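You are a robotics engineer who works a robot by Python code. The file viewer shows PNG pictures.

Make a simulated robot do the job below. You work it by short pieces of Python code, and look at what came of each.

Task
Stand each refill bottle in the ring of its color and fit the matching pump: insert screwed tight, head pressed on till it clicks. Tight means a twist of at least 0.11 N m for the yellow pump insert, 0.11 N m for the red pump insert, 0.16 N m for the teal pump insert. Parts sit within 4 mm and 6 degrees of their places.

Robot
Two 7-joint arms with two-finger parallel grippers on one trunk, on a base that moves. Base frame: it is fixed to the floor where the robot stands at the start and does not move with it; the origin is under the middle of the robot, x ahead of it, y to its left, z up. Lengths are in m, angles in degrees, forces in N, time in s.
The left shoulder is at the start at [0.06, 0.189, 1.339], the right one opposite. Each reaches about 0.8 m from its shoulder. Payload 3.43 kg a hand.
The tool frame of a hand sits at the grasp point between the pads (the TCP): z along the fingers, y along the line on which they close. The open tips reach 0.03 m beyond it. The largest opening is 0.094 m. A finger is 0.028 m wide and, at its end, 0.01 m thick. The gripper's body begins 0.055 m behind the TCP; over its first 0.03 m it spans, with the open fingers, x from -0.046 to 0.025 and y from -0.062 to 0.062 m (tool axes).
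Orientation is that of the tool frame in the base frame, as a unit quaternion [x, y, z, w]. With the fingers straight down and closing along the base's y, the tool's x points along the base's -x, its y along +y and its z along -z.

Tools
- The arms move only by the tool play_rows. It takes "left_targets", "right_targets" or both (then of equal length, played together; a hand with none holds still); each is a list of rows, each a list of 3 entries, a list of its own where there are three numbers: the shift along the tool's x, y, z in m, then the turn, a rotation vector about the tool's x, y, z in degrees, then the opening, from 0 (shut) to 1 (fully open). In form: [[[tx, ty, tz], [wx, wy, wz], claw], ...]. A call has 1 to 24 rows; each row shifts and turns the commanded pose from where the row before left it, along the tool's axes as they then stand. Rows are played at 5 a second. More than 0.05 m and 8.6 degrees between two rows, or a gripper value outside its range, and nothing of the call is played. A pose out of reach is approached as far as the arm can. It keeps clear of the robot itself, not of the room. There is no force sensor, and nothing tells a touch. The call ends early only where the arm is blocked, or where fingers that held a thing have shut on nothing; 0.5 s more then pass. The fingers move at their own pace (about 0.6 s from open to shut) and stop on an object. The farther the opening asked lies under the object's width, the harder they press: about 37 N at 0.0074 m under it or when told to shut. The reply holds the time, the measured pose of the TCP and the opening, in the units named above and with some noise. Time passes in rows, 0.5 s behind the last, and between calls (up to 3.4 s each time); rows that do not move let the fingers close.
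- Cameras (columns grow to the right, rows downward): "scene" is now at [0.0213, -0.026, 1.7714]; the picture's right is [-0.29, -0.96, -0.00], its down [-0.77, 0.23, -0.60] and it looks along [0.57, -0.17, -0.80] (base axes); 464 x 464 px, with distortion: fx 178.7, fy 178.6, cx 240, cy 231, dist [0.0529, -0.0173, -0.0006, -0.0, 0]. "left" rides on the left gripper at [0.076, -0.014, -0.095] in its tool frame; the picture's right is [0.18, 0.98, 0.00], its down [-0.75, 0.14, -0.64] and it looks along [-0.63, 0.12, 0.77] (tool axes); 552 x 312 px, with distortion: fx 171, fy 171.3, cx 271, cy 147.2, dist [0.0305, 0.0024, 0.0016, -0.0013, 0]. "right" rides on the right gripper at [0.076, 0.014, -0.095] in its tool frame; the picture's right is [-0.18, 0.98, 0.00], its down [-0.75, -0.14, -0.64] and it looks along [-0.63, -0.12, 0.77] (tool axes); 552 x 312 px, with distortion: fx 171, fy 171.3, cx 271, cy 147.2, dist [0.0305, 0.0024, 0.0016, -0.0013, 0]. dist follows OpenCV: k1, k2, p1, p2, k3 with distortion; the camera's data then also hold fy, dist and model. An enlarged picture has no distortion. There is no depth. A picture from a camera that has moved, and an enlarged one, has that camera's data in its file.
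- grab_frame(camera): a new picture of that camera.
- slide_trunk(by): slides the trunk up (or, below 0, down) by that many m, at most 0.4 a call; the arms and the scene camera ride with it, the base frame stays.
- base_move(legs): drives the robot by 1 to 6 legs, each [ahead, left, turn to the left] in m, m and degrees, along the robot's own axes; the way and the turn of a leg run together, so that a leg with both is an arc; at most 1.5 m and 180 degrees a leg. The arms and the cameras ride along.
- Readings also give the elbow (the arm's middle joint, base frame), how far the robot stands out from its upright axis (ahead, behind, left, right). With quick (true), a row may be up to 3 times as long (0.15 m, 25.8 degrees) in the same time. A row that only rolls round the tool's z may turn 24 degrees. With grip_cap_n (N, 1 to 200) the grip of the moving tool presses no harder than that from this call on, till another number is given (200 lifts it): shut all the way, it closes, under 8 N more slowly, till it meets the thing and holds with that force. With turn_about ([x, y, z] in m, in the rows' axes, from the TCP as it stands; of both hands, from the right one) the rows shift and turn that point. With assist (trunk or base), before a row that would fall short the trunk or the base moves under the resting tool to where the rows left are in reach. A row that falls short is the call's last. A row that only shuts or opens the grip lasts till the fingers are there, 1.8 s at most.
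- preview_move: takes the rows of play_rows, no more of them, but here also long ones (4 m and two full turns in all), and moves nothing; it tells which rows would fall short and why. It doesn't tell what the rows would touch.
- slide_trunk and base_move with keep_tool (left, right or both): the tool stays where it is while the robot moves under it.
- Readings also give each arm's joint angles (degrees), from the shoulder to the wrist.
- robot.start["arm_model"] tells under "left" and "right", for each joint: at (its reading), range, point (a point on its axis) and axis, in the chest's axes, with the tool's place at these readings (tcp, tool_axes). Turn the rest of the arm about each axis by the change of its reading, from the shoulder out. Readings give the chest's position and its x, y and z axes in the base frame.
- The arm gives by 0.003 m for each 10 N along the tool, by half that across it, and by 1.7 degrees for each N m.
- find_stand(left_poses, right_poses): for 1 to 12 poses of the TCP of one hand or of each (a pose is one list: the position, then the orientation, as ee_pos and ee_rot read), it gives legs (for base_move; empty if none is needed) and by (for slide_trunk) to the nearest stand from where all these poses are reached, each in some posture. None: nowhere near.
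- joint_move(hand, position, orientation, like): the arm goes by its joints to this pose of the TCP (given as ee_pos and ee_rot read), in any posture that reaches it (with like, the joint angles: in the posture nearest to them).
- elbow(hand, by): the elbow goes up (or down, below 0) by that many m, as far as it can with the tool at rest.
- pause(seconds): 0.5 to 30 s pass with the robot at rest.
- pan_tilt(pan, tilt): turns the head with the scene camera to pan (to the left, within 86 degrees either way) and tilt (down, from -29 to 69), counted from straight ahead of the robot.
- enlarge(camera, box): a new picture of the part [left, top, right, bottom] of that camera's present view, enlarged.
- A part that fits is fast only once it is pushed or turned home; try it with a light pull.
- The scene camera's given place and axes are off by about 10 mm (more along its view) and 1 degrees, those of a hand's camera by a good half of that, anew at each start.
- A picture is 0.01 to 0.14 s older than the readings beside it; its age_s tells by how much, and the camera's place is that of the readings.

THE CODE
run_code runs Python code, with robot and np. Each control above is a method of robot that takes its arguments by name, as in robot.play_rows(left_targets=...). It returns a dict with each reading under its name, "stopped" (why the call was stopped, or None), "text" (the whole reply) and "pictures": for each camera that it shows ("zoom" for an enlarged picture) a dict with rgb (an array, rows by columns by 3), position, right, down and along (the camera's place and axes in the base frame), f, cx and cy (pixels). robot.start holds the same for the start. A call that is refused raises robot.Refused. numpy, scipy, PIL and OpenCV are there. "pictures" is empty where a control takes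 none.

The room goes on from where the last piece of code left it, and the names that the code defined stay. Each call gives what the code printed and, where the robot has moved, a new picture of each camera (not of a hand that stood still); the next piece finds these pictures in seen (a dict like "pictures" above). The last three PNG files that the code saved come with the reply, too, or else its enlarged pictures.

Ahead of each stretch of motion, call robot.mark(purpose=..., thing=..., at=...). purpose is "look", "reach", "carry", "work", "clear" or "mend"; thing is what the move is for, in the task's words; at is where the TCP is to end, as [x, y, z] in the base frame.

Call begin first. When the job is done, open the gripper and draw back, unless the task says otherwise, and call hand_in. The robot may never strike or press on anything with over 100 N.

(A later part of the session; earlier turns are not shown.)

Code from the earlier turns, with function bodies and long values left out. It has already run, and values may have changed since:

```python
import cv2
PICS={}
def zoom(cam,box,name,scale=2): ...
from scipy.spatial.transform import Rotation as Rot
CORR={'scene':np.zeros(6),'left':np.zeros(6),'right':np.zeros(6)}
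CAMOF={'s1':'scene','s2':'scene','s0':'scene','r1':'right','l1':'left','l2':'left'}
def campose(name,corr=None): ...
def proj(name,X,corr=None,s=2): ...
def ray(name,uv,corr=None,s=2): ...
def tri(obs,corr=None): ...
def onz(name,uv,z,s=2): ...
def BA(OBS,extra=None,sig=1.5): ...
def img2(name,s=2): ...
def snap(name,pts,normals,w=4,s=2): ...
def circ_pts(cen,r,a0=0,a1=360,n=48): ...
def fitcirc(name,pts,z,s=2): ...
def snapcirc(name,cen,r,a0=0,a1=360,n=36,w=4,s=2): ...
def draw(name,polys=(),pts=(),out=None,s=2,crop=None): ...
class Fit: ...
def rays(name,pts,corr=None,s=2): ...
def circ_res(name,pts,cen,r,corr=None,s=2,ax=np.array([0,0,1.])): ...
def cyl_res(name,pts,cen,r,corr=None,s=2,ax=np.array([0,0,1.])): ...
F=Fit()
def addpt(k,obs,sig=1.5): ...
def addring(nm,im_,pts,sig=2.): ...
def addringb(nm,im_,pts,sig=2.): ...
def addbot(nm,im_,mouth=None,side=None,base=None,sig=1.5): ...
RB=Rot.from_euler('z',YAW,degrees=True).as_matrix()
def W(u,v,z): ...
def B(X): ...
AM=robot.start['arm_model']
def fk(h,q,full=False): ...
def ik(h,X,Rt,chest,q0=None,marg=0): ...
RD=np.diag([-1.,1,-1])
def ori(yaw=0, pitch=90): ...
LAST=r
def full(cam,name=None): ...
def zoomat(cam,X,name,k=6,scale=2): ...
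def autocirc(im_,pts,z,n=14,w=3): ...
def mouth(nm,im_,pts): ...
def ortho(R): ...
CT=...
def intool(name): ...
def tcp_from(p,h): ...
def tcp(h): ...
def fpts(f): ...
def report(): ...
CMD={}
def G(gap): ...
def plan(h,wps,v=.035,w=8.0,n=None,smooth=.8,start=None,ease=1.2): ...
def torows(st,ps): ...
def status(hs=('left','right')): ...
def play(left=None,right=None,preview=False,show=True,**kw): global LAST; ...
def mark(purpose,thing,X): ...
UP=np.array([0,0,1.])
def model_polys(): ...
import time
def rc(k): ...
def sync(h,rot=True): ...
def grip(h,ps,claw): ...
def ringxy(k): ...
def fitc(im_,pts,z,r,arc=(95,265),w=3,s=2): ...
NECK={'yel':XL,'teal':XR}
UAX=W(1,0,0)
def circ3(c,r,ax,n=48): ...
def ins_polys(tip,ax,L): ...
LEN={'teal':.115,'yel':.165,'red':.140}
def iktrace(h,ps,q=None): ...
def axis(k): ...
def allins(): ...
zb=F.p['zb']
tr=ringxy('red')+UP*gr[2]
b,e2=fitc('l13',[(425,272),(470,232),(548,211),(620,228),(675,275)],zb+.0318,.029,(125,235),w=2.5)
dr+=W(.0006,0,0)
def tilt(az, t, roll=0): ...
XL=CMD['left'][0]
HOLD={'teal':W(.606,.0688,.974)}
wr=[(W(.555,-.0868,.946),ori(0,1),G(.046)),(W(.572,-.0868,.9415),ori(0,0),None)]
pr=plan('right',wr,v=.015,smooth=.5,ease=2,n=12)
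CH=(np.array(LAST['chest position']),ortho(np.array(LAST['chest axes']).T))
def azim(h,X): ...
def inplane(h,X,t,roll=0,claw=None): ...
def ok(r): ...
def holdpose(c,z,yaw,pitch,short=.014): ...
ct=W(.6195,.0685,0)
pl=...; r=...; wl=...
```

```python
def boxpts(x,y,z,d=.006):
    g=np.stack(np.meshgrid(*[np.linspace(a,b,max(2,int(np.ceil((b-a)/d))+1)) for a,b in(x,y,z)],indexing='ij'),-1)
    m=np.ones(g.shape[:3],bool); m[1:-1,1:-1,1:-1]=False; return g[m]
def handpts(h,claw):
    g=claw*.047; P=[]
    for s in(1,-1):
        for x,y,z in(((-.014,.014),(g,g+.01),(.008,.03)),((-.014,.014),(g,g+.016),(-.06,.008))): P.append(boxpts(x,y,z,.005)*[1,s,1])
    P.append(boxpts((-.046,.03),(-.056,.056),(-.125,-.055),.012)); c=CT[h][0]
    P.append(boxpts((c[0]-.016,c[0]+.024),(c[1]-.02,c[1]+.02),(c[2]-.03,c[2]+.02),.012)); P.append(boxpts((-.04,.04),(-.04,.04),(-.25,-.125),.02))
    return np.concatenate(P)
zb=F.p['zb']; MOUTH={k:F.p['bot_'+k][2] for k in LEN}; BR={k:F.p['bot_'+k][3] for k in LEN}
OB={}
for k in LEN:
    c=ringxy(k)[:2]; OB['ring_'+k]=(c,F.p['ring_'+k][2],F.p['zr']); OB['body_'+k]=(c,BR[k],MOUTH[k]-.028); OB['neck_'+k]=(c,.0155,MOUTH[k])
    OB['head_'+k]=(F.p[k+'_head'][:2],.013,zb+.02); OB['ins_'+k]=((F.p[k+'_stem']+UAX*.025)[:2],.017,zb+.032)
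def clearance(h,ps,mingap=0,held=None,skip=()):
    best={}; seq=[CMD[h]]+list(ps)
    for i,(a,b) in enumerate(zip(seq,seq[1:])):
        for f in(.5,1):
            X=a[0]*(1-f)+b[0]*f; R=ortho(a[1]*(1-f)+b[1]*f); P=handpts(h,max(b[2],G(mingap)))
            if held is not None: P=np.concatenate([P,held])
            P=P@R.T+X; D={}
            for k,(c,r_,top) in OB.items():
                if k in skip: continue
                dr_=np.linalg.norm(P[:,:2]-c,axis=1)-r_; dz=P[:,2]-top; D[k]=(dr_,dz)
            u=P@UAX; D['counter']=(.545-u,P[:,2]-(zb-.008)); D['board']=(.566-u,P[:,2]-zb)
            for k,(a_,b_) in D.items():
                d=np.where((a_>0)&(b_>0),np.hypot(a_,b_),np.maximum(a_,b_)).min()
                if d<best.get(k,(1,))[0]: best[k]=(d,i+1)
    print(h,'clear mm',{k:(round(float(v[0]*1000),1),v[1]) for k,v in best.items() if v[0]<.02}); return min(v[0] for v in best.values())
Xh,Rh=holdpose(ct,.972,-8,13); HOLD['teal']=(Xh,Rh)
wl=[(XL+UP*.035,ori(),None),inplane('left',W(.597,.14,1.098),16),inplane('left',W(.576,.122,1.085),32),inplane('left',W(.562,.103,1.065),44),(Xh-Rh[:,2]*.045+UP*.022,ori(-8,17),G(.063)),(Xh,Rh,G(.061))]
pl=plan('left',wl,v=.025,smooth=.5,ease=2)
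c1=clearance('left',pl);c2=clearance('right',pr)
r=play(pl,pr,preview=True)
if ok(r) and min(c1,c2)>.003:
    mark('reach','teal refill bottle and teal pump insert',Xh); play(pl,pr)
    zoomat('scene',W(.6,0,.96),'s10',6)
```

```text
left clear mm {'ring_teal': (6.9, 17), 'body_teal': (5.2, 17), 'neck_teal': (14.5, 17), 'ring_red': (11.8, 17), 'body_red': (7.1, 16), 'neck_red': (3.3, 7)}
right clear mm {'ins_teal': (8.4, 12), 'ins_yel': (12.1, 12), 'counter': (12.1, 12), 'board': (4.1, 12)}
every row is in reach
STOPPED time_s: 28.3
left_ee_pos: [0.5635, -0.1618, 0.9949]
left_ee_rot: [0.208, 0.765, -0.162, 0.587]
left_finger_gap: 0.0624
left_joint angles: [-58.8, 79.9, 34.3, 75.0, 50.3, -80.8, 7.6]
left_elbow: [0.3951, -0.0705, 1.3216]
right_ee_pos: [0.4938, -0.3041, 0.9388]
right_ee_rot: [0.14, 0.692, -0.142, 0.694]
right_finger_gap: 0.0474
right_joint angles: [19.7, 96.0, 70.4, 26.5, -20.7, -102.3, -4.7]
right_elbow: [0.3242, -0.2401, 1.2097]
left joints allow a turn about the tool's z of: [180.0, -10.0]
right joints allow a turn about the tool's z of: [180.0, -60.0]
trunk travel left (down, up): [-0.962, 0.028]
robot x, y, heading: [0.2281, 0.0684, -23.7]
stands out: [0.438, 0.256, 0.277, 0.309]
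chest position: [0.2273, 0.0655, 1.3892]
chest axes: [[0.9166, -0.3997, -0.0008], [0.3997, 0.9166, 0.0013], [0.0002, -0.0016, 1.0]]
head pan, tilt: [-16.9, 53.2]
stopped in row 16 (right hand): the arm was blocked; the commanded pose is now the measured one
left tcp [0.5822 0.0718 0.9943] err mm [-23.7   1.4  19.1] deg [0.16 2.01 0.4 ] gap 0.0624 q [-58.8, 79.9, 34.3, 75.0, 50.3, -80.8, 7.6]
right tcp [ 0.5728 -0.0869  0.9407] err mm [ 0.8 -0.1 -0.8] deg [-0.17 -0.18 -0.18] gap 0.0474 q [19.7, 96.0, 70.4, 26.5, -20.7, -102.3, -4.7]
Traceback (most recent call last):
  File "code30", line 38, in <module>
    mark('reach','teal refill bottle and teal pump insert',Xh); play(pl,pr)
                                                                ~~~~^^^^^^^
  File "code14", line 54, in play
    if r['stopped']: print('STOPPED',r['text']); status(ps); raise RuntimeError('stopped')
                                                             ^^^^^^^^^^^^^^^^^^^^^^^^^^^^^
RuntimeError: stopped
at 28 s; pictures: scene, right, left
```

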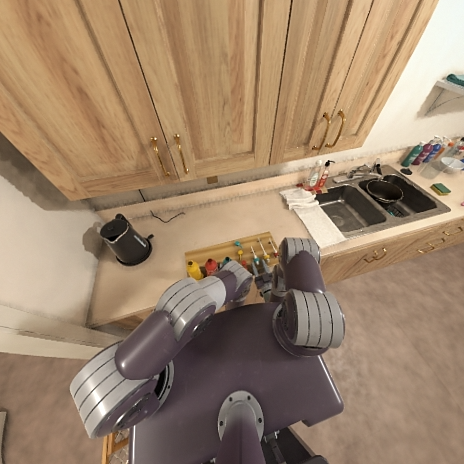

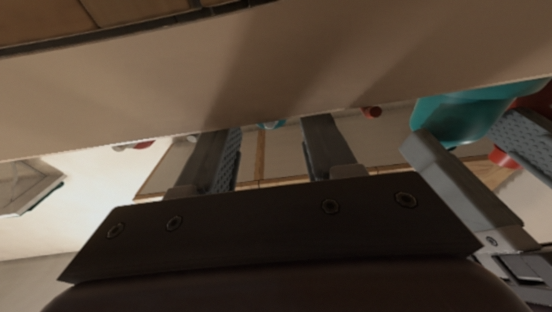

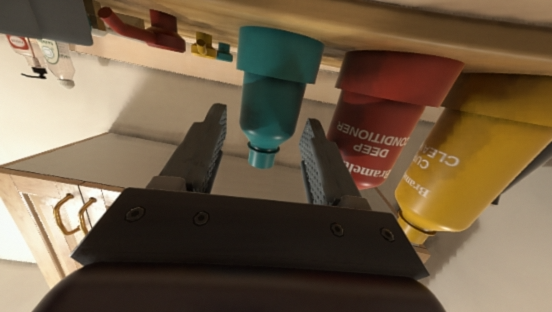

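```python
zoom('scene',[170,220,350,400],'s11');CAMOF['s11']='scene'
zoomat('scene',W(.57,-.05,.95),'s10',7)
zoom('left',[0,0,245,140],'l15');CAMOF['l15']='left'
for h in('left','right'):
    X,R,P=fk(h,LAST[h+'_joint angles'],True); print(h,np.array([B(CH[0]+CH[1]@p) for p in P]))
```

```text
s11 467.0 181.3 32.0 (464, 464, 3)
s10 1247.4 141.8 -28.3 (464, 464, 3)
l15 392.9 592.7 331.0 (315, 552, 3)
left [[0.2446 0.34   1.2909]
 [0.2447 0.34   1.3909]
 [0.3243 0.2055 1.4187]
 [0.3908 0.0932 1.322 ]
 [0.4011 0.0756 1.231 ]
 [0.3861 0.1008 1.0494]
 [0.4531 0.092  1.0313]]
right [[ 0.2409 -0.0377  1.291 ]
 [ 0.2409 -0.0377  1.391 ]
 [ 0.389  -0.0922  1.3743]
 [ 0.3923 -0.0936  1.2118]
 [ 0.4059 -0.0986  1.1197]
 [ 0.3673 -0.0844  0.9405]
 [ 0.4373 -0.0845  0.9408]]
at 28 s; pictures: s11.png, s10.png, l15.png
```

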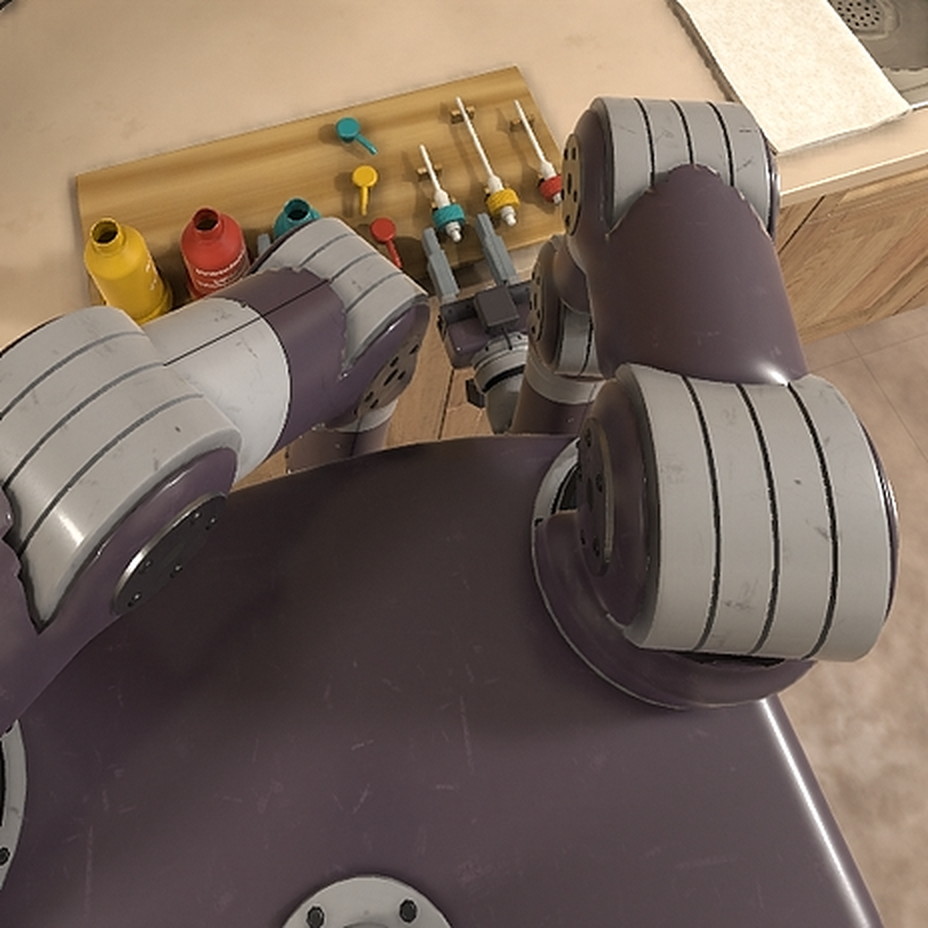

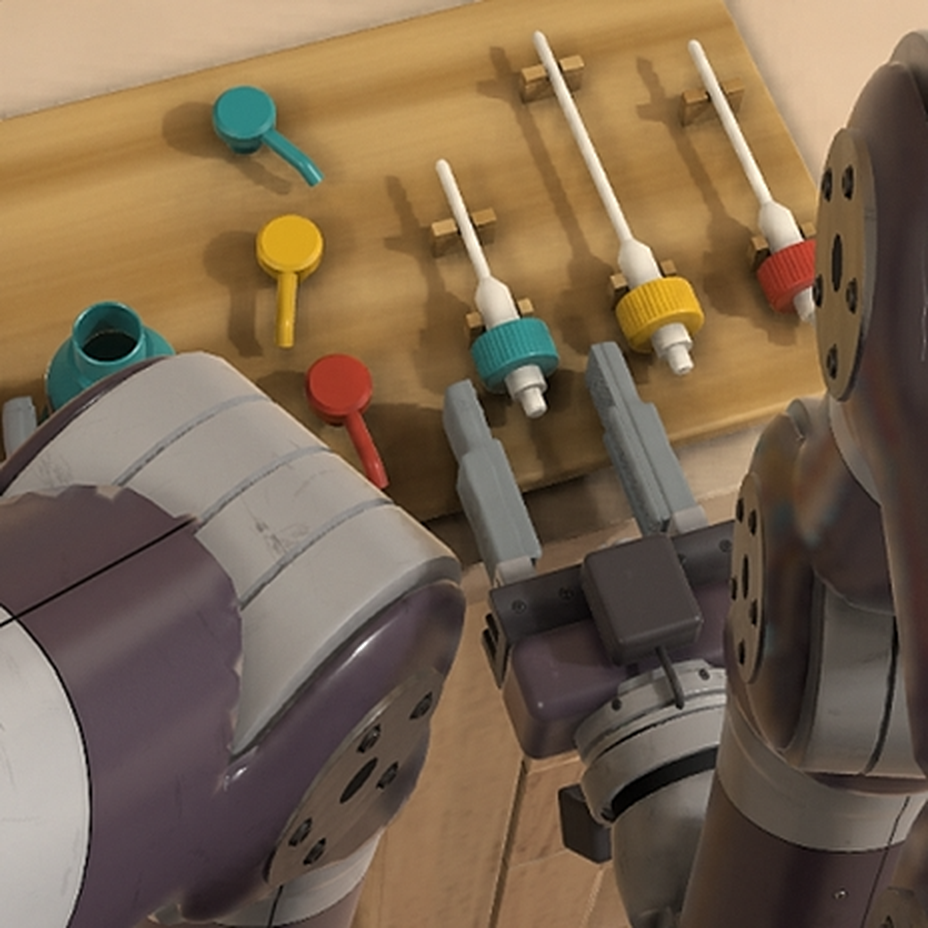

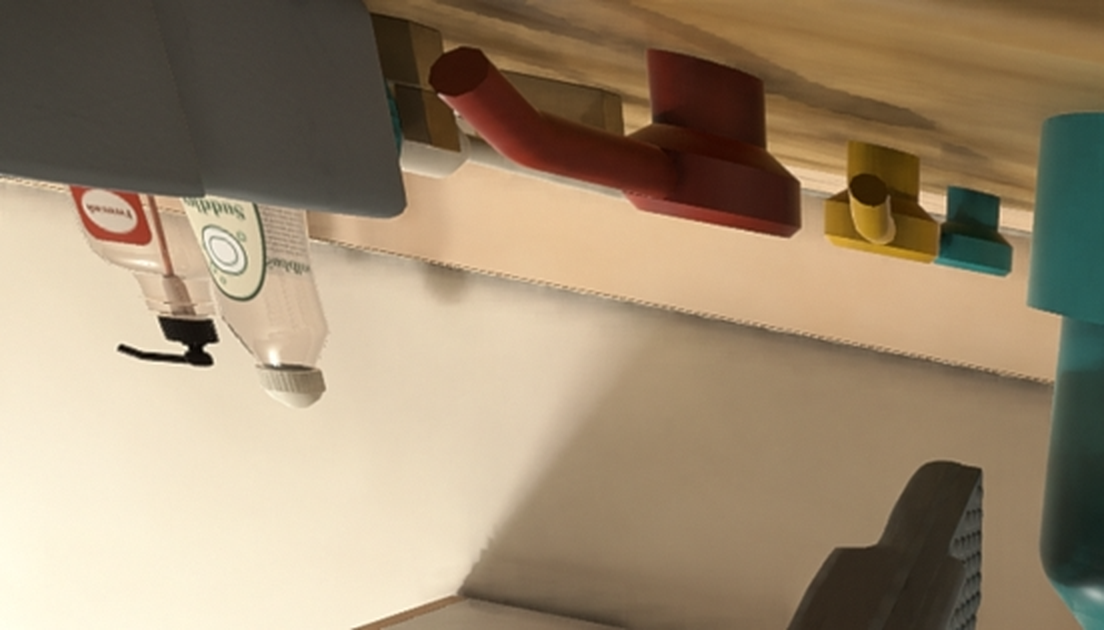

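```python
sync('left');sync('right');CMD['left'][2]=G(.0625)
pl=plan('left',[(Xh,Rh,G(.0625))],v=.012,ease=2)
r=play(pl,None,preview=True)
assert ok(r)
mark('reach','teal refill bottle',Xh); play(pl,None)
def fingerpolys(h):
    X,R=tcp(h); g=LAST[h+'_finger_gap']/2
    return [np.array([[-.014,s*y,-.02],[-.014,s*y,.029],[.014,s*y,.029],[.014,s*y,-.02]])@R.T+X for s in(1,-1) for y in(g,g+.01)]
zoomat('left',W(.6,-.07,.94),'l16',3); draw('l16',fingerpolys('right')+ins_polys(F.p['teal_stem'],axis('teal'),.114),out='l16')
zoom('left',[130,40,410,200],'l17');CAMOF['l17']='left'
draw('l17',fingerpolys('left')+[circ_pts(*rc('teal')),circ_pts([*ct[:2],MOUTH['teal']],.0122)],out='l17')
```

```text
every row is in reach
STOPPED time_s: 28.9
left_ee_pos: [0.5639, -0.1617, 0.9948]
left_ee_rot: [0.209, 0.767, -0.161, 0.586]
left_finger_gap: 0.0624
left_joint angles: [-58.7, 79.7, 34.4, 75.1, 50.1, -80.7, 7.5]
left_elbow: [0.3954, -0.0711, 1.3211]
right_ee_pos: [0.494, -0.3041, 0.9388]
right_ee_rot: [0.14, 0.692, -0.142, 0.694]
right_finger_gap: 0.0474
right_joint angles: [19.7, 96.0, 70.3, 26.5, -20.7, -102.3, -4.7]
right_elbow: [0.3242, -0.2401, 1.2097]
left joints allow a turn about the tool's z of: [180.0, -10.0]
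trunk travel left (down, up): [-0.962, 0.028]
robot x, y, heading: [0.2281, 0.0684, -23.7]
stands out: [0.439, 0.256, 0.277, 0.309]
chest position: [0.2275, 0.0654, 1.3892]
chest axes: [[0.9166, -0.3997, -0.001], [0.3997, 0.9166, 0.0013], [0.0004, -0.0016, 1.0]]
head pan, tilt: [-16.9, 53.2]
stopped in row 2 (left hand): the arm was blocked; the commanded pose is now the measured one
left tcp [0.5837 0.073  0.9934] err mm [-22.3   2.6  18.3] deg [0.28 1.99 0.4 ] gap 0.0624 q [-58.7, 79.7, 34.4, 75.1, 50.1, -80.7, 7.5]
Traceback (most recent call last):
  File "code32", line 6, in <module>
    mark('reach','teal refill bottle',Xh); play(pl,None)
                                           ~~~~^^^^^^^^^
  File "code14", line 54, in play
    if r['stopped']: print('STOPPED',r['text']); status(ps); raise RuntimeError('stopped')
                                                             ^^^^^^^^^^^^^^^^^^^^^^^^^^^^^
RuntimeError: stopped
at 29 s; pictures: scene
```

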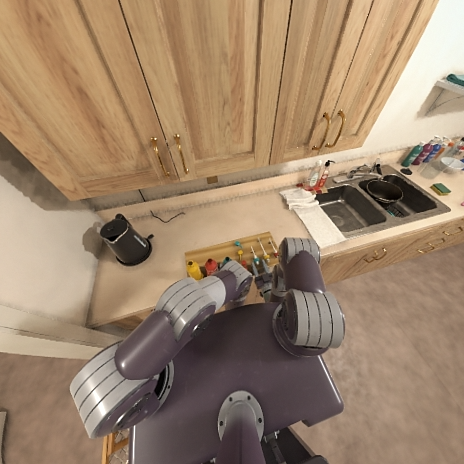

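```python
sync('left');sync('right')
for h,d in(('left',W(0,-.01,0)),('left',W(.005,-.01,.005)),('right',W(0,.005,0)),('right',W(.005,0,0))):
    ps=[[CMD[h][0]+d*i,CMD[h][1],CMD[h][2]] for i in range(1,13)]
    print(h,B(d)); play(**{h:ps},preview=True)
zoom('scene',[205,235,315,345],'s12');CAMOF['s12']='scene'
zoom('right',[380,80,552,312],'r16');CAMOF['r16']='right'
```

```text
left [-0.   -0.01  0.  ]
left hand would fall short: row 4, 5, 6, 7, 8, 9, 10, 11, 12 (row 4: the arm would meet the robot's body; short by 0.009 m and 0.0 degrees; the last pose is in reach with the trunk moved by -0.5 m; with assist the robot looks for a place from which the rows are in reach)
left [ 0.005 -0.01   0.005]
every row is in reach
right [0.    0.005 0.   ]
every row is in reach
right [ 0.005 -0.     0.   ]
every row is in reach
s12 758.9 148.0 -14.5 (464, 464, 3)
r16 240.5 155.5 93.1 (315, 552, 3)
at 29 s; pictures: scene, s12.png, r16.png
```

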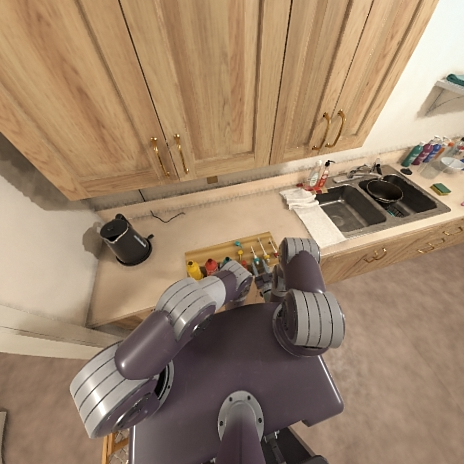

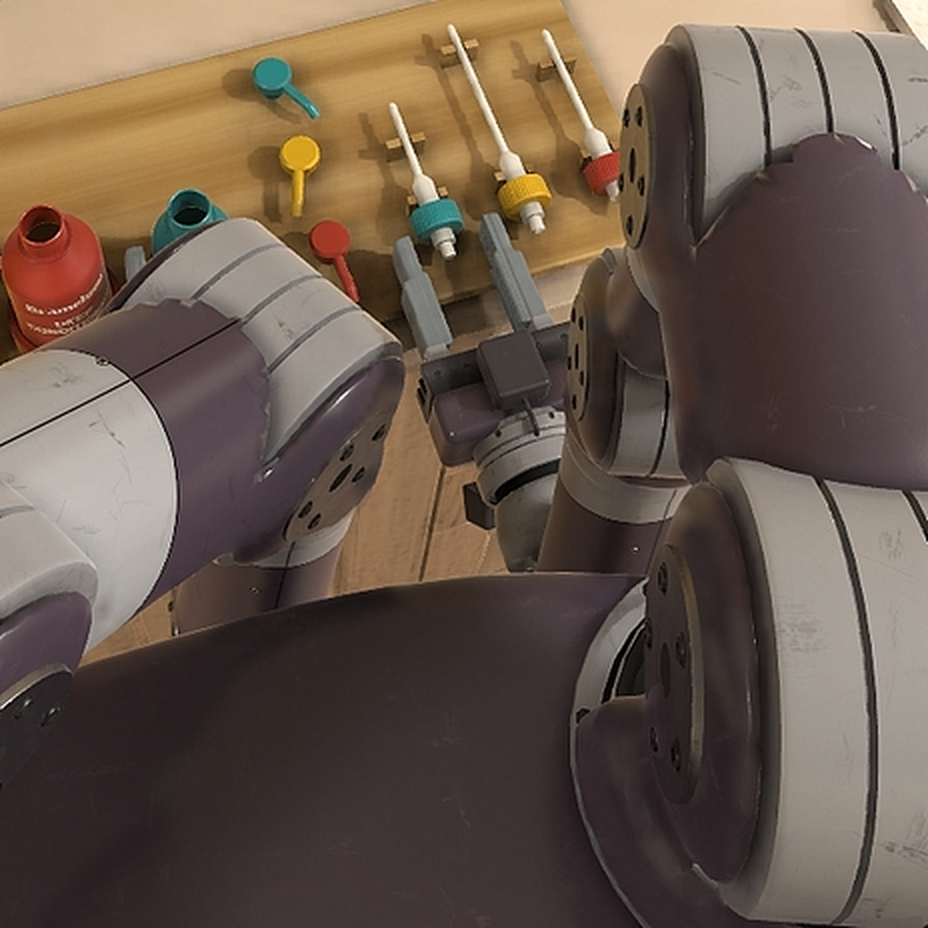

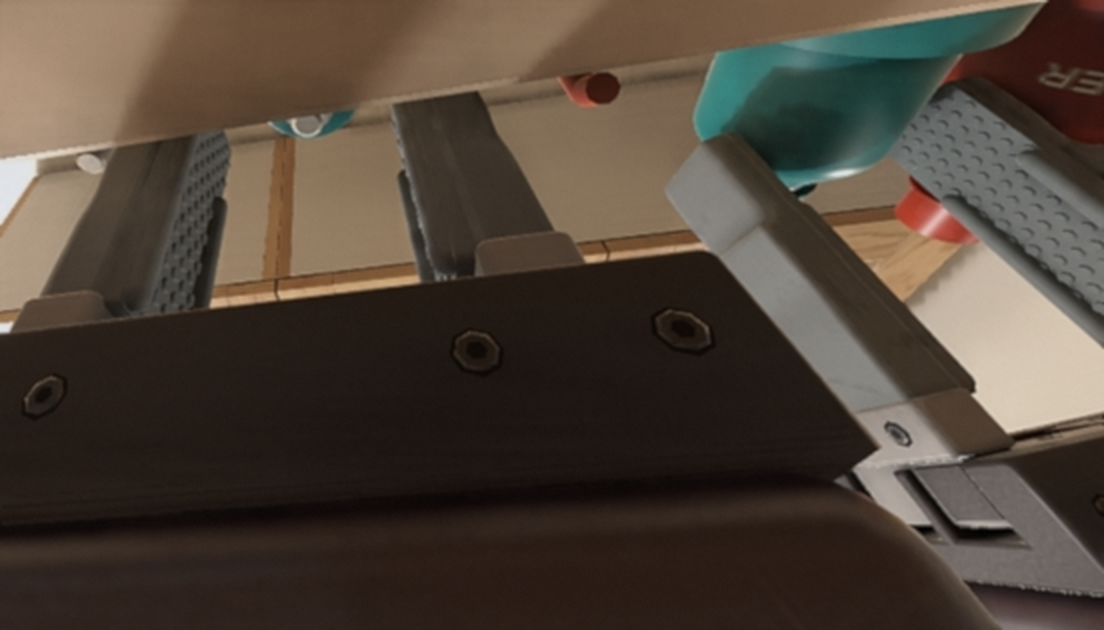

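```python
Xh,Rh=holdpose(ct,.973,-20,14); HOLD['teal']=(Xh,Rh)
pl=plan('left',[(Xh,Rh,G(.058))],v=.01,w=4,ease=2)
c1=clearance('left',pl); iktrace('left',pl)
r=play(pl,None,preview=True)
assert ok(r) and c1>.002
mark('reach','teal refill bottle',Xh); play(pl,None)
def fingerpolys(h):
    X,R=tcp(h); g=LAST[h+'_finger_gap']/2
    return [np.array([[-.014,s*y,-.02],[-.014,s*y,.029],[.014,s*y,.029],[.014,s*y,-.02]])@R.T+X for s in(1,-1) for y in(g,g+.01)]
zoomat('left',W(.6,-.07,.94),'l16',3); draw('l16',fingerpolys('right')+ins_polys(F.p['teal_stem'],axis('teal'),.114),out='l16')
zoom('left',[130,40,410,200],'l17');CAMOF['l17']='left'
draw('l17',fingerpolys('left')+[circ_pts(*rc('teal')),circ_pts([*ct[:2],MOUTH['teal']],.0122)],out='l17')
print(B(LAST['left_elbow']))
```

```text
left clear mm {'ring_teal': (7.6, 6), 'body_teal': (2.9, 4), 'neck_teal': (12.2, 4), 'ring_red': (13.4, 6), 'body_red': (4.6, 6), 'neck_red': (18.1, 6)}
[0.585  0.073  0.9924] [-58.  81.  34.  74.  49. -81.   7.] 0.0
[0.5889 0.073  0.9896] [-57.  81.  34.  74.  45. -82.   7.] 0.0
[0.5953 0.0731 0.9848] [-54.  82.  35.  73.  39. -83.   6.] 0.0
[0.6017 0.0731 0.9801] [-51.  84.  35.  72.  33. -84.   6.] 0.0
[0.6055 0.0731 0.9773] [-49.  84.  35.  72.  29. -85.   5.] 0.0
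[0.6067 0.0731 0.9764] [-48.  85.  35.  71.  28. -85.   5.] 0.0
every row is in reach
t 30.5 chest [0.2275, 0.0658, 1.3906]
left tcp [0.6065 0.0726 0.9776] err mm [-0.2 -0.6  1.3] deg [-0.32  0.18  0.22] gap 0.0594 q [-48.4, 83.7, 35.2, 72.1, 28.3, -85.6, 5.8]
l16 524.5 788.7 438.4 (315, 552, 3)
l17 339.2 276.9 210.4 (315, 552, 3)
[0.4261 0.1282 1.3032]
at 31 s; pictures: scene, right, left, l16.png, l17.png
```

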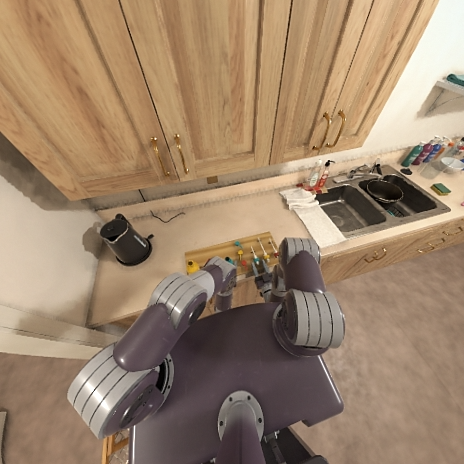

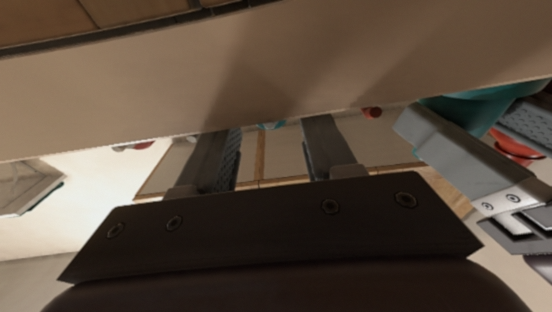

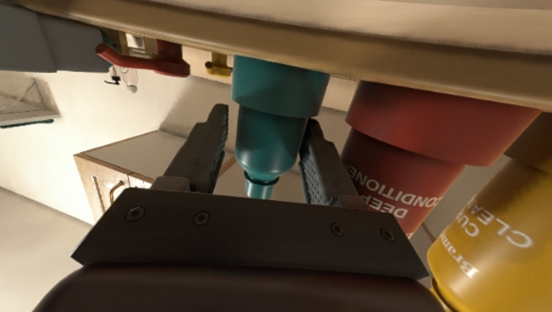

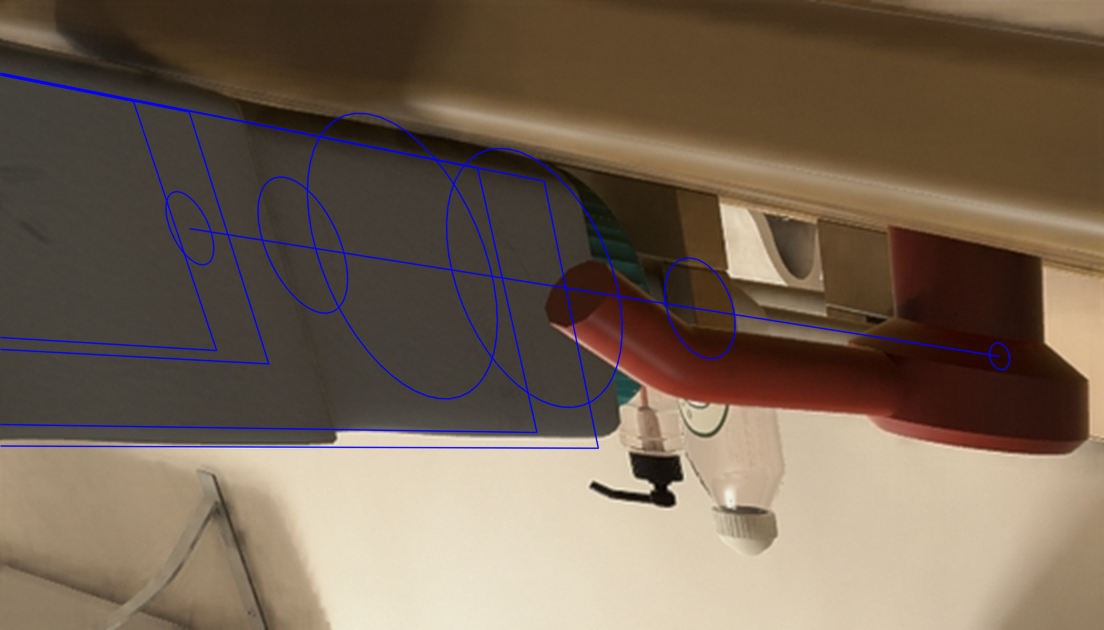

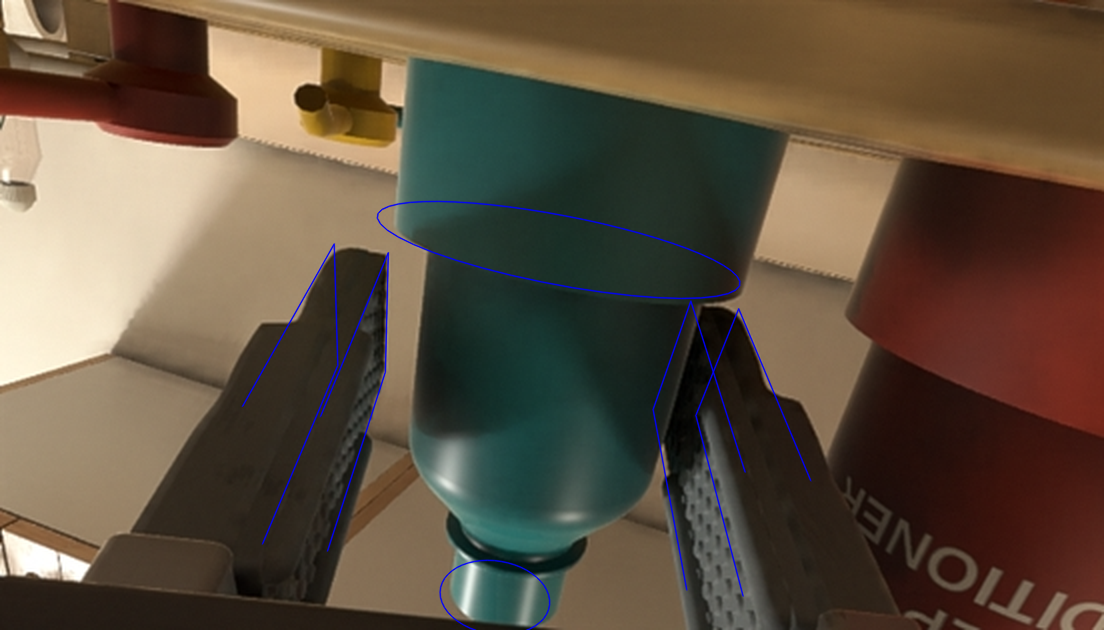

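```python
def addringside(nm,im_,pts,sig=2.):
    F.add('rings_'+nm+im_,lambda p:cyl_res(im_,pts,[*p['ring_'+nm][:2],p['zr']],p['ring_'+nm][2],p)/sig)
addringside('teal','l17',[(409,70),(397,220),(785,140),(744,290)]); addring('teal','l17',[(480,272),(600,297),(690,302)])
addringside('red','l17',[(903,170),(848,310)]); addring('red','l17',[(900,355),(1000,403),(1100,436)])
addringside('teal','r15',[(269,240),(272,405),(965,30),(950,235)],3); addring('teal','r15',[(400,363),(600,313),(800,265)],3)
addringb('teal','r15',[(400,155),(600,66),(800,6)],3)
F.p.update(rs=.007,rd=.0125)
def addhead(nm,im_,sl=None,disc=None,sig=2.):
    if sl: F.add('sl_'+nm+im_,lambda p:cyl_res(im_,sl,p[nm+'_head'],p['rs'],p)/sig)
    if disc: F.add('disc_'+nm+im_,lambda p:cyl_res(im_,disc,p[nm+'_head'],p['rd'],p)/sig)
addhead('red','l17',[(113,30),(207,40)]); addhead('yel','l17',[(322,65),(381,72)])
addhead('red','r14',[(542,200),(546,265)],[(506,350),(764,290)]); addhead('yel','r14',[(430,355),(434,400)],[(408,455)])
addhead('red','l15',[(649,85),(765,105)]); addhead('yel','l15',[(848,165),(919,175)],[(825,225),(940,240)]); addhead('teal','l15',[(947,200),(999,207)])
F.solve(False); CORR.update({k:F.p[k] for k in CORR}); report(); print(F.p['rs'],F.p['rd'])
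draw('l16',fingerpolys('right')+ins_polys(F.p['teal_stem'],axis('teal'),.114),out='l16')
draw('l17',fingerpolys('left')+[circ_pts(*rc('teal')),circ_pts(*rc('red')),circ_pts([*ringxy('teal')[:2],F.p['bot_teal'][2]],.0122)],out='l17')
draw('r13',allins(),out='r13')
for h in('left','right'):
    X,R=tcp(h); print(h,B(X),B(LAST[h+'_ee_pos']),B(np.degrees((Rot.from_quat(LAST[h+'_ee_rot'])*Rot.from_matrix(R).inv()).as_rotvec())))
```

```text
scene [-0.0006  0.0138  0.009   0.0101 -0.0133 -0.0066]
left [ 0.0043 -0.0022  0.004   0.0035 -0.0008  0.0104]
right [ 0.0007  0.0023  0.0121 -0.0101  0.0121  0.0072]
fing [ 0.0138 -0.013   0.0472  0.0285  0.0285]
zb 0.9241
zr 0.9487
zi 0.944
zh 0.9431
rm 0.0122
teal_stem [ 0.5881 -0.0867  0.938 ]
yel_stem [ 0.5881 -0.1465  0.9394]
red_stem [ 0.5887 -0.2067  0.9376]
teal_end [ 0.7015 -0.0861  0.9429]
yel_end [ 0.752  -0.1459  0.9405]
red_end [ 0.7277 -0.2063  0.9429]
red_head [ 0.6194 -0.0159  0.9431]
yel_head [ 0.6846 -0.0156  0.9434]
teal_mouth [ 0.7427 -0.0965  1.0259]
b_far_r [ 0.7872 -0.2348  0.9227]
ring_teal [0.6204 0.0693] [0.0312]
ring_red [0.62   0.1522] [0.0351]
ring_yel [0.6202 0.2371] [0.0332]
bot_teal [ 0.7424 -0.0963] [1.0266 0.0247]
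bot_yel [0.6912 0.0849] [1.0766 0.027 ]
bot_red [0.7245 0.1734] [1.0526 0.0289]
teal_head [ 0.75  -0.016  0.943]
{'pr_s': 1.41, 'pr_l': 1.05, 'pr_r': 1.58, 'teal_stem_s1r1l2': 1.44, 'teal_end_s1r1l2': 1.07, 'red_end_s1r1l2': 1.09, 'red_head_s1r1s2': 1.11, 'ringb_yell3': 1.22, 'bot_tealsl4': 1.72, 'bot_tealbl4': 1.48, 'bot_tealbr1': 2.12, 'bot_yelms2': 1.31, 'bot_yelss2': 1.18, 'bot_redms2': 1.22, 'bot_redss2': 1.66, 'bot_redsl1': 2.18, 'teal_stem_s5r2l6': 1.18, 'yel_stem_s5r2l6': 1.32, 'red_stem_s5r2l6': 1.06, 'red_head_s5s4r2l6r3': 1.02, 'bot_yelml5': 1.02, 'bot_tealmr2': 1.06, 'lfT': 1.13, 'rfT': 1.12, 'ring_yell8': 1.1, 'bot_yelsl8': 1.69, 'bot_tealmr5': 1.42, 'bot_tealsr5': 1.3, 'yel_head_s7l8': 1.09, 'teal_stem_r12r10r9': 2.3, 'yel_stem_r12r10r9': 2.04, 'red_stem_r9': 2.07, 'teal_end_r10r9': 1.15, 'yel_end_r12r9': 1.27, 'red_end_r9': 1.54, 'bot_redml12': 1.4, 'rings_teall17': 4.91, 'rings_redl17': 3.27, 'ring_tealr15': 2.92, 'ringb_tealr15': 1.31, 'sl_redl17': 4.06, 'sl_yell17': 2.13}
0.007865231556752934 0.013019479790660034
left [0.6065 0.0726 0.9776] [0.6036 0.072  0.9784] [-0.0115  0.1033 -0.0605]
right [ 0.573  -0.0868  0.9406] [ 0.5736 -0.0869  0.9387] [ 0.0302  0.0603 -0.0124]
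at 31 s; pictures: l16.png, l17.png, r13.png
```

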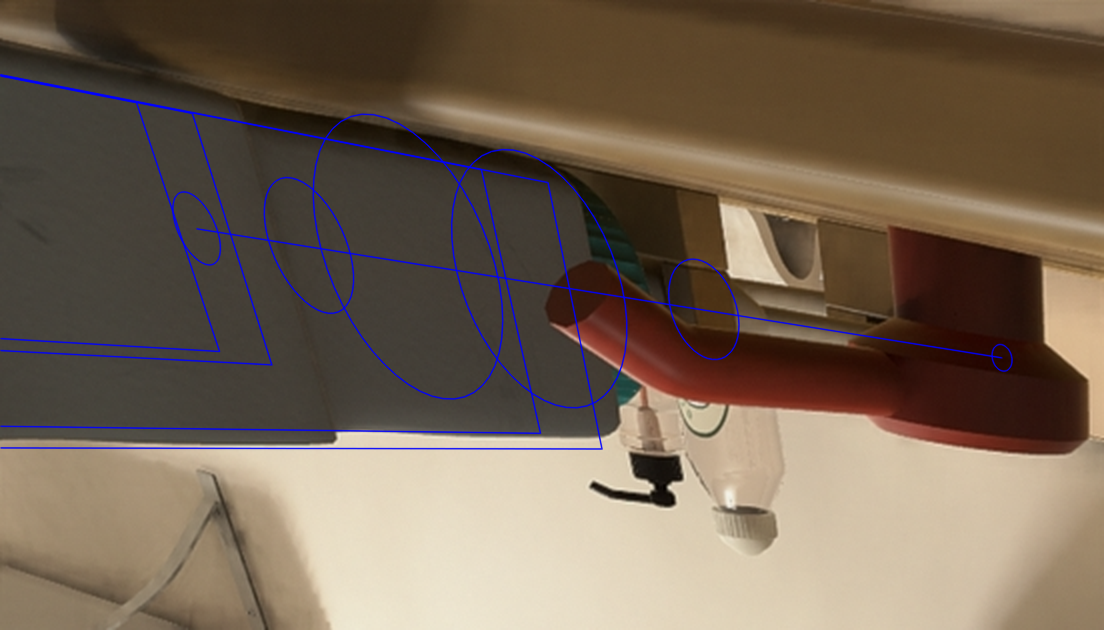

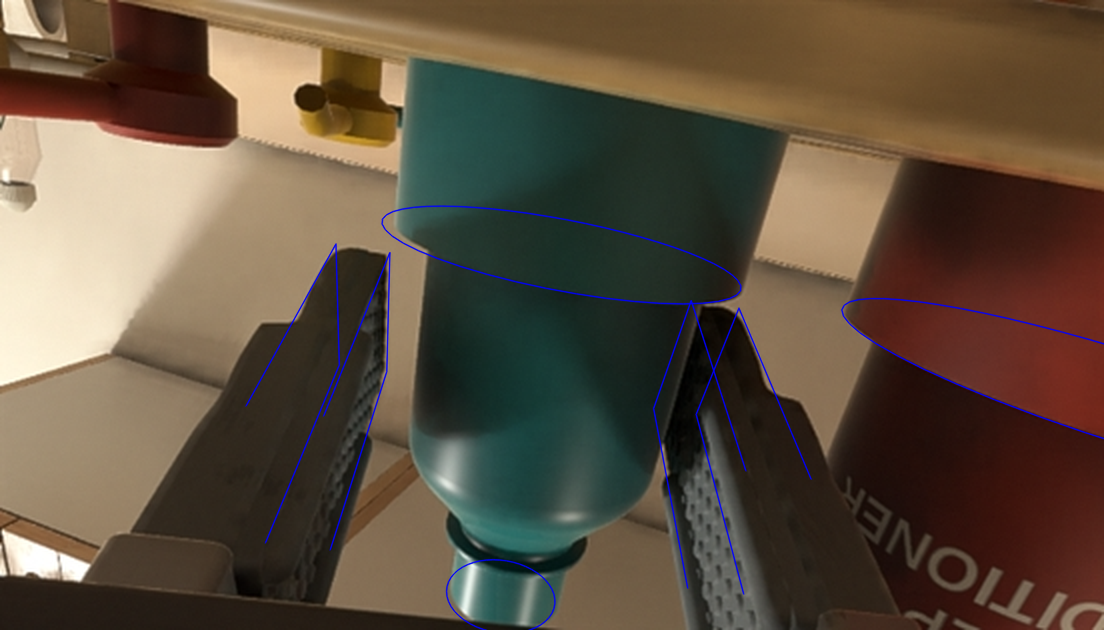

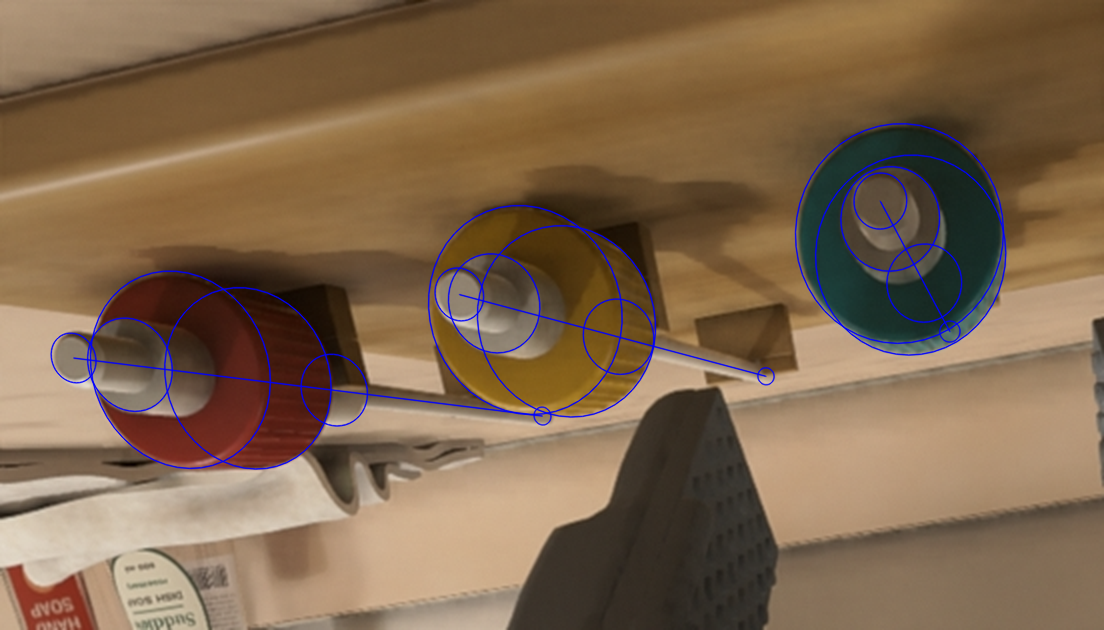

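```python
def snapkey(name): return None if name.endswith('T') else 'snap_%s_%s'%(CAMOF[name],'_'.join('%.4f'%a for a in PICS[name]['position']))
_RC={}
def campose(name,corr=None):
    p=PICS[name]; cc=(corr or CORR); c=cc[CAMOF[name]]
    if '_R' not in p or name.endswith('T'): p['_R']=ortho(np.stack([p['right'],p['down'],p['along']],1)); p['_k']=snapkey(name)
    R=p['_R']; o=np.array(p['position'])+R@c[:3]; rv=c[3:]
    if p['_k'] in cc: s=cc[p['_k']]; o=o+s[:3]; rv=rv+s[3:]
    return o,R@cv2.Rodrigues(np.array(rv,float))[0]
def addsnap(names):
    for n in names:
        k=snapkey(n)
        if k not in F.p: F.p[k]=np.zeros(6); F.add(k,lambda p,k=k:p[k]/np.array([.001]*3+[.002]*3))
addsnap(['s1','s4','s7','l1','l5','l8','l12','l15','l17','r1','r2','r5','r9','r10','r12','r15'])
t0=time.time(); F.solve(False); print(time.time()-t0)
def upd(): CORR.update({k:F.p[k] for k in F.p if k in CORR or k.startswith('snap')})
upd(); report(); print(F.p['rs'],F.p['rd'])
for k in F.p:
    if k.startswith('snap'): print(k,np.round(B(F.p[k][:3])*1000,1),np.round(np.degrees(F.p[k][3:]),2))
draw('l16',fingerpolys('right')+ins_polys(F.p['teal_stem'],axis('teal'),.114),out='l16')
draw('l17',[circ_pts(*rc('teal')),circ_pts(*rc('red')),circ_pts([*ringxy('teal')[:2],F.p['bot_teal'][2]],.0122)],out='l17')
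draw('s10',allins()+fingerpolys('right'),out='s10')
```

```text
14.778687238693237
scene [-0.0014  0.0096  0.0082  0.0063 -0.012  -0.0067]
left [ 0.0044 -0.0013  0.0036  0.0043 -0.0015  0.009 ]
right [ 0.0014  0.0043  0.0118 -0.0046  0.008   0.0054]
fing [ 0.0134 -0.0133  0.0471  0.0273  0.0273]
zb 0.9246
zr 0.9496
zi 0.944
zh 0.9446
rm 0.0122
teal_stem [ 0.5882 -0.0868  0.9393]
yel_stem [ 0.5883 -0.1467  0.9405]
red_stem [ 0.5883 -0.2067  0.9396]
teal_end [ 0.7016 -0.0863  0.9436]
yel_end [ 0.7518 -0.1462  0.9412]
red_end [ 0.7272 -0.2064  0.9443]
red_head [ 0.6186 -0.0163  0.9447]
yel_head [ 0.6837 -0.0162  0.9447]
teal_mouth [ 0.7422 -0.0965  1.027 ]
b_far_r [ 0.7865 -0.235   0.9233]
ring_teal [0.6203 0.0688] [0.0311]
ring_red [0.6199 0.1519] [0.0351]
ring_yel [0.6199 0.2369] [0.0332]
bot_teal [ 0.7414 -0.0963] [1.0279 0.0246]
bot_yel [0.6915 0.0848] [1.0775 0.027 ]
bot_red [0.7253 0.174 ] [1.0525 0.0291]
teal_head [ 0.7488 -0.0165  0.9444]
{'pr_s': 1.07, 'pr_r': 1.35, 'ringb_yell3': 1.46, 'bot_tealsl4': 1.56, 'bot_tealbr1': 1.52, 'bot_yelms2': 1.25, 'bot_yelss2': 1.1, 'bot_redms2': 1.26, 'bot_yelsl8': 1.51, 'rings_teall17': 1.62, 'rings_redl17': 1.27, 'ring_tealr15': 1.01, 'ringb_tealr15': 1.25}
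0.007830776522927222 0.012955141791588817
snap_scene_0.0213_-0.0260_1.7714 [ 0.1  0.2 -0.2] [ 0.   -0.02  0.04]
snap_scene_0.2364_0.0344_1.8265 [-0.3 -0.  -0. ] [ 0.01 -0.01 -0.06]
snap_scene_0.2382_0.0344_1.8265 [-0. -0. -0.] [-0.  0.  0.]
snap_left_0.2733_-0.0358_1.2985 [ 0.2 -0.1 -0.3] [ 0.01 -0.01  0.01]
snap_left_0.4643_-0.0756_1.3527 [-0.2  0.1  0.4] [0.02 0.02 0.02]
snap_left_0.5936_-0.1738_1.2150 [-0.7 -0.1  1.5] [-0.02 -0.05  0.06]
snap_left_0.6601_-0.1095_1.1632 [ 0.2  1.1 -0.7] [ 0.    0.01 -0.02]
snap_left_0.4608_-0.1170_0.9455 [-0.2 -0.2  0. ] [-0.  0.  0.]
snap_left_0.4956_-0.1057_0.9271 [-1.8 -1.6 -0. ] [-0.01 -0.03 -0.  ]
snap_right_0.2377_-0.3357_1.2721 [-0.7  0.6  0.8] [0.01 0.04 0.02]
snap_right_0.3113_-0.3352_1.3262 [ 0.6 -0.   0.8] [-0.04  0.15  0.01]
snap_right_0.5820_-0.3366_1.1693 [-0.9  0.2 -1.2] [ 0.06 -0.01 -0.03]
snap_right_0.5324_-0.1333_1.1665 [ 0.4 -0.7  0.3] [-0.03 -0.03 -0.04]
snap_right_0.5305_-0.1353_1.1369 [ 0.9  0.4 -0.5] [-0.03  0.03  0.03]
snap_right_0.3783_-0.2393_0.9669 [1.  0.3 0.2] [ 0.01 -0.06  0.01]
snap_right_0.3784_-0.2395_0.9669 [ 0.8 -0.3 -0.8] [ 0.01 -0.03 -0.02]
at 31 s; pictures: l16.png, l17.png, s10.png
```

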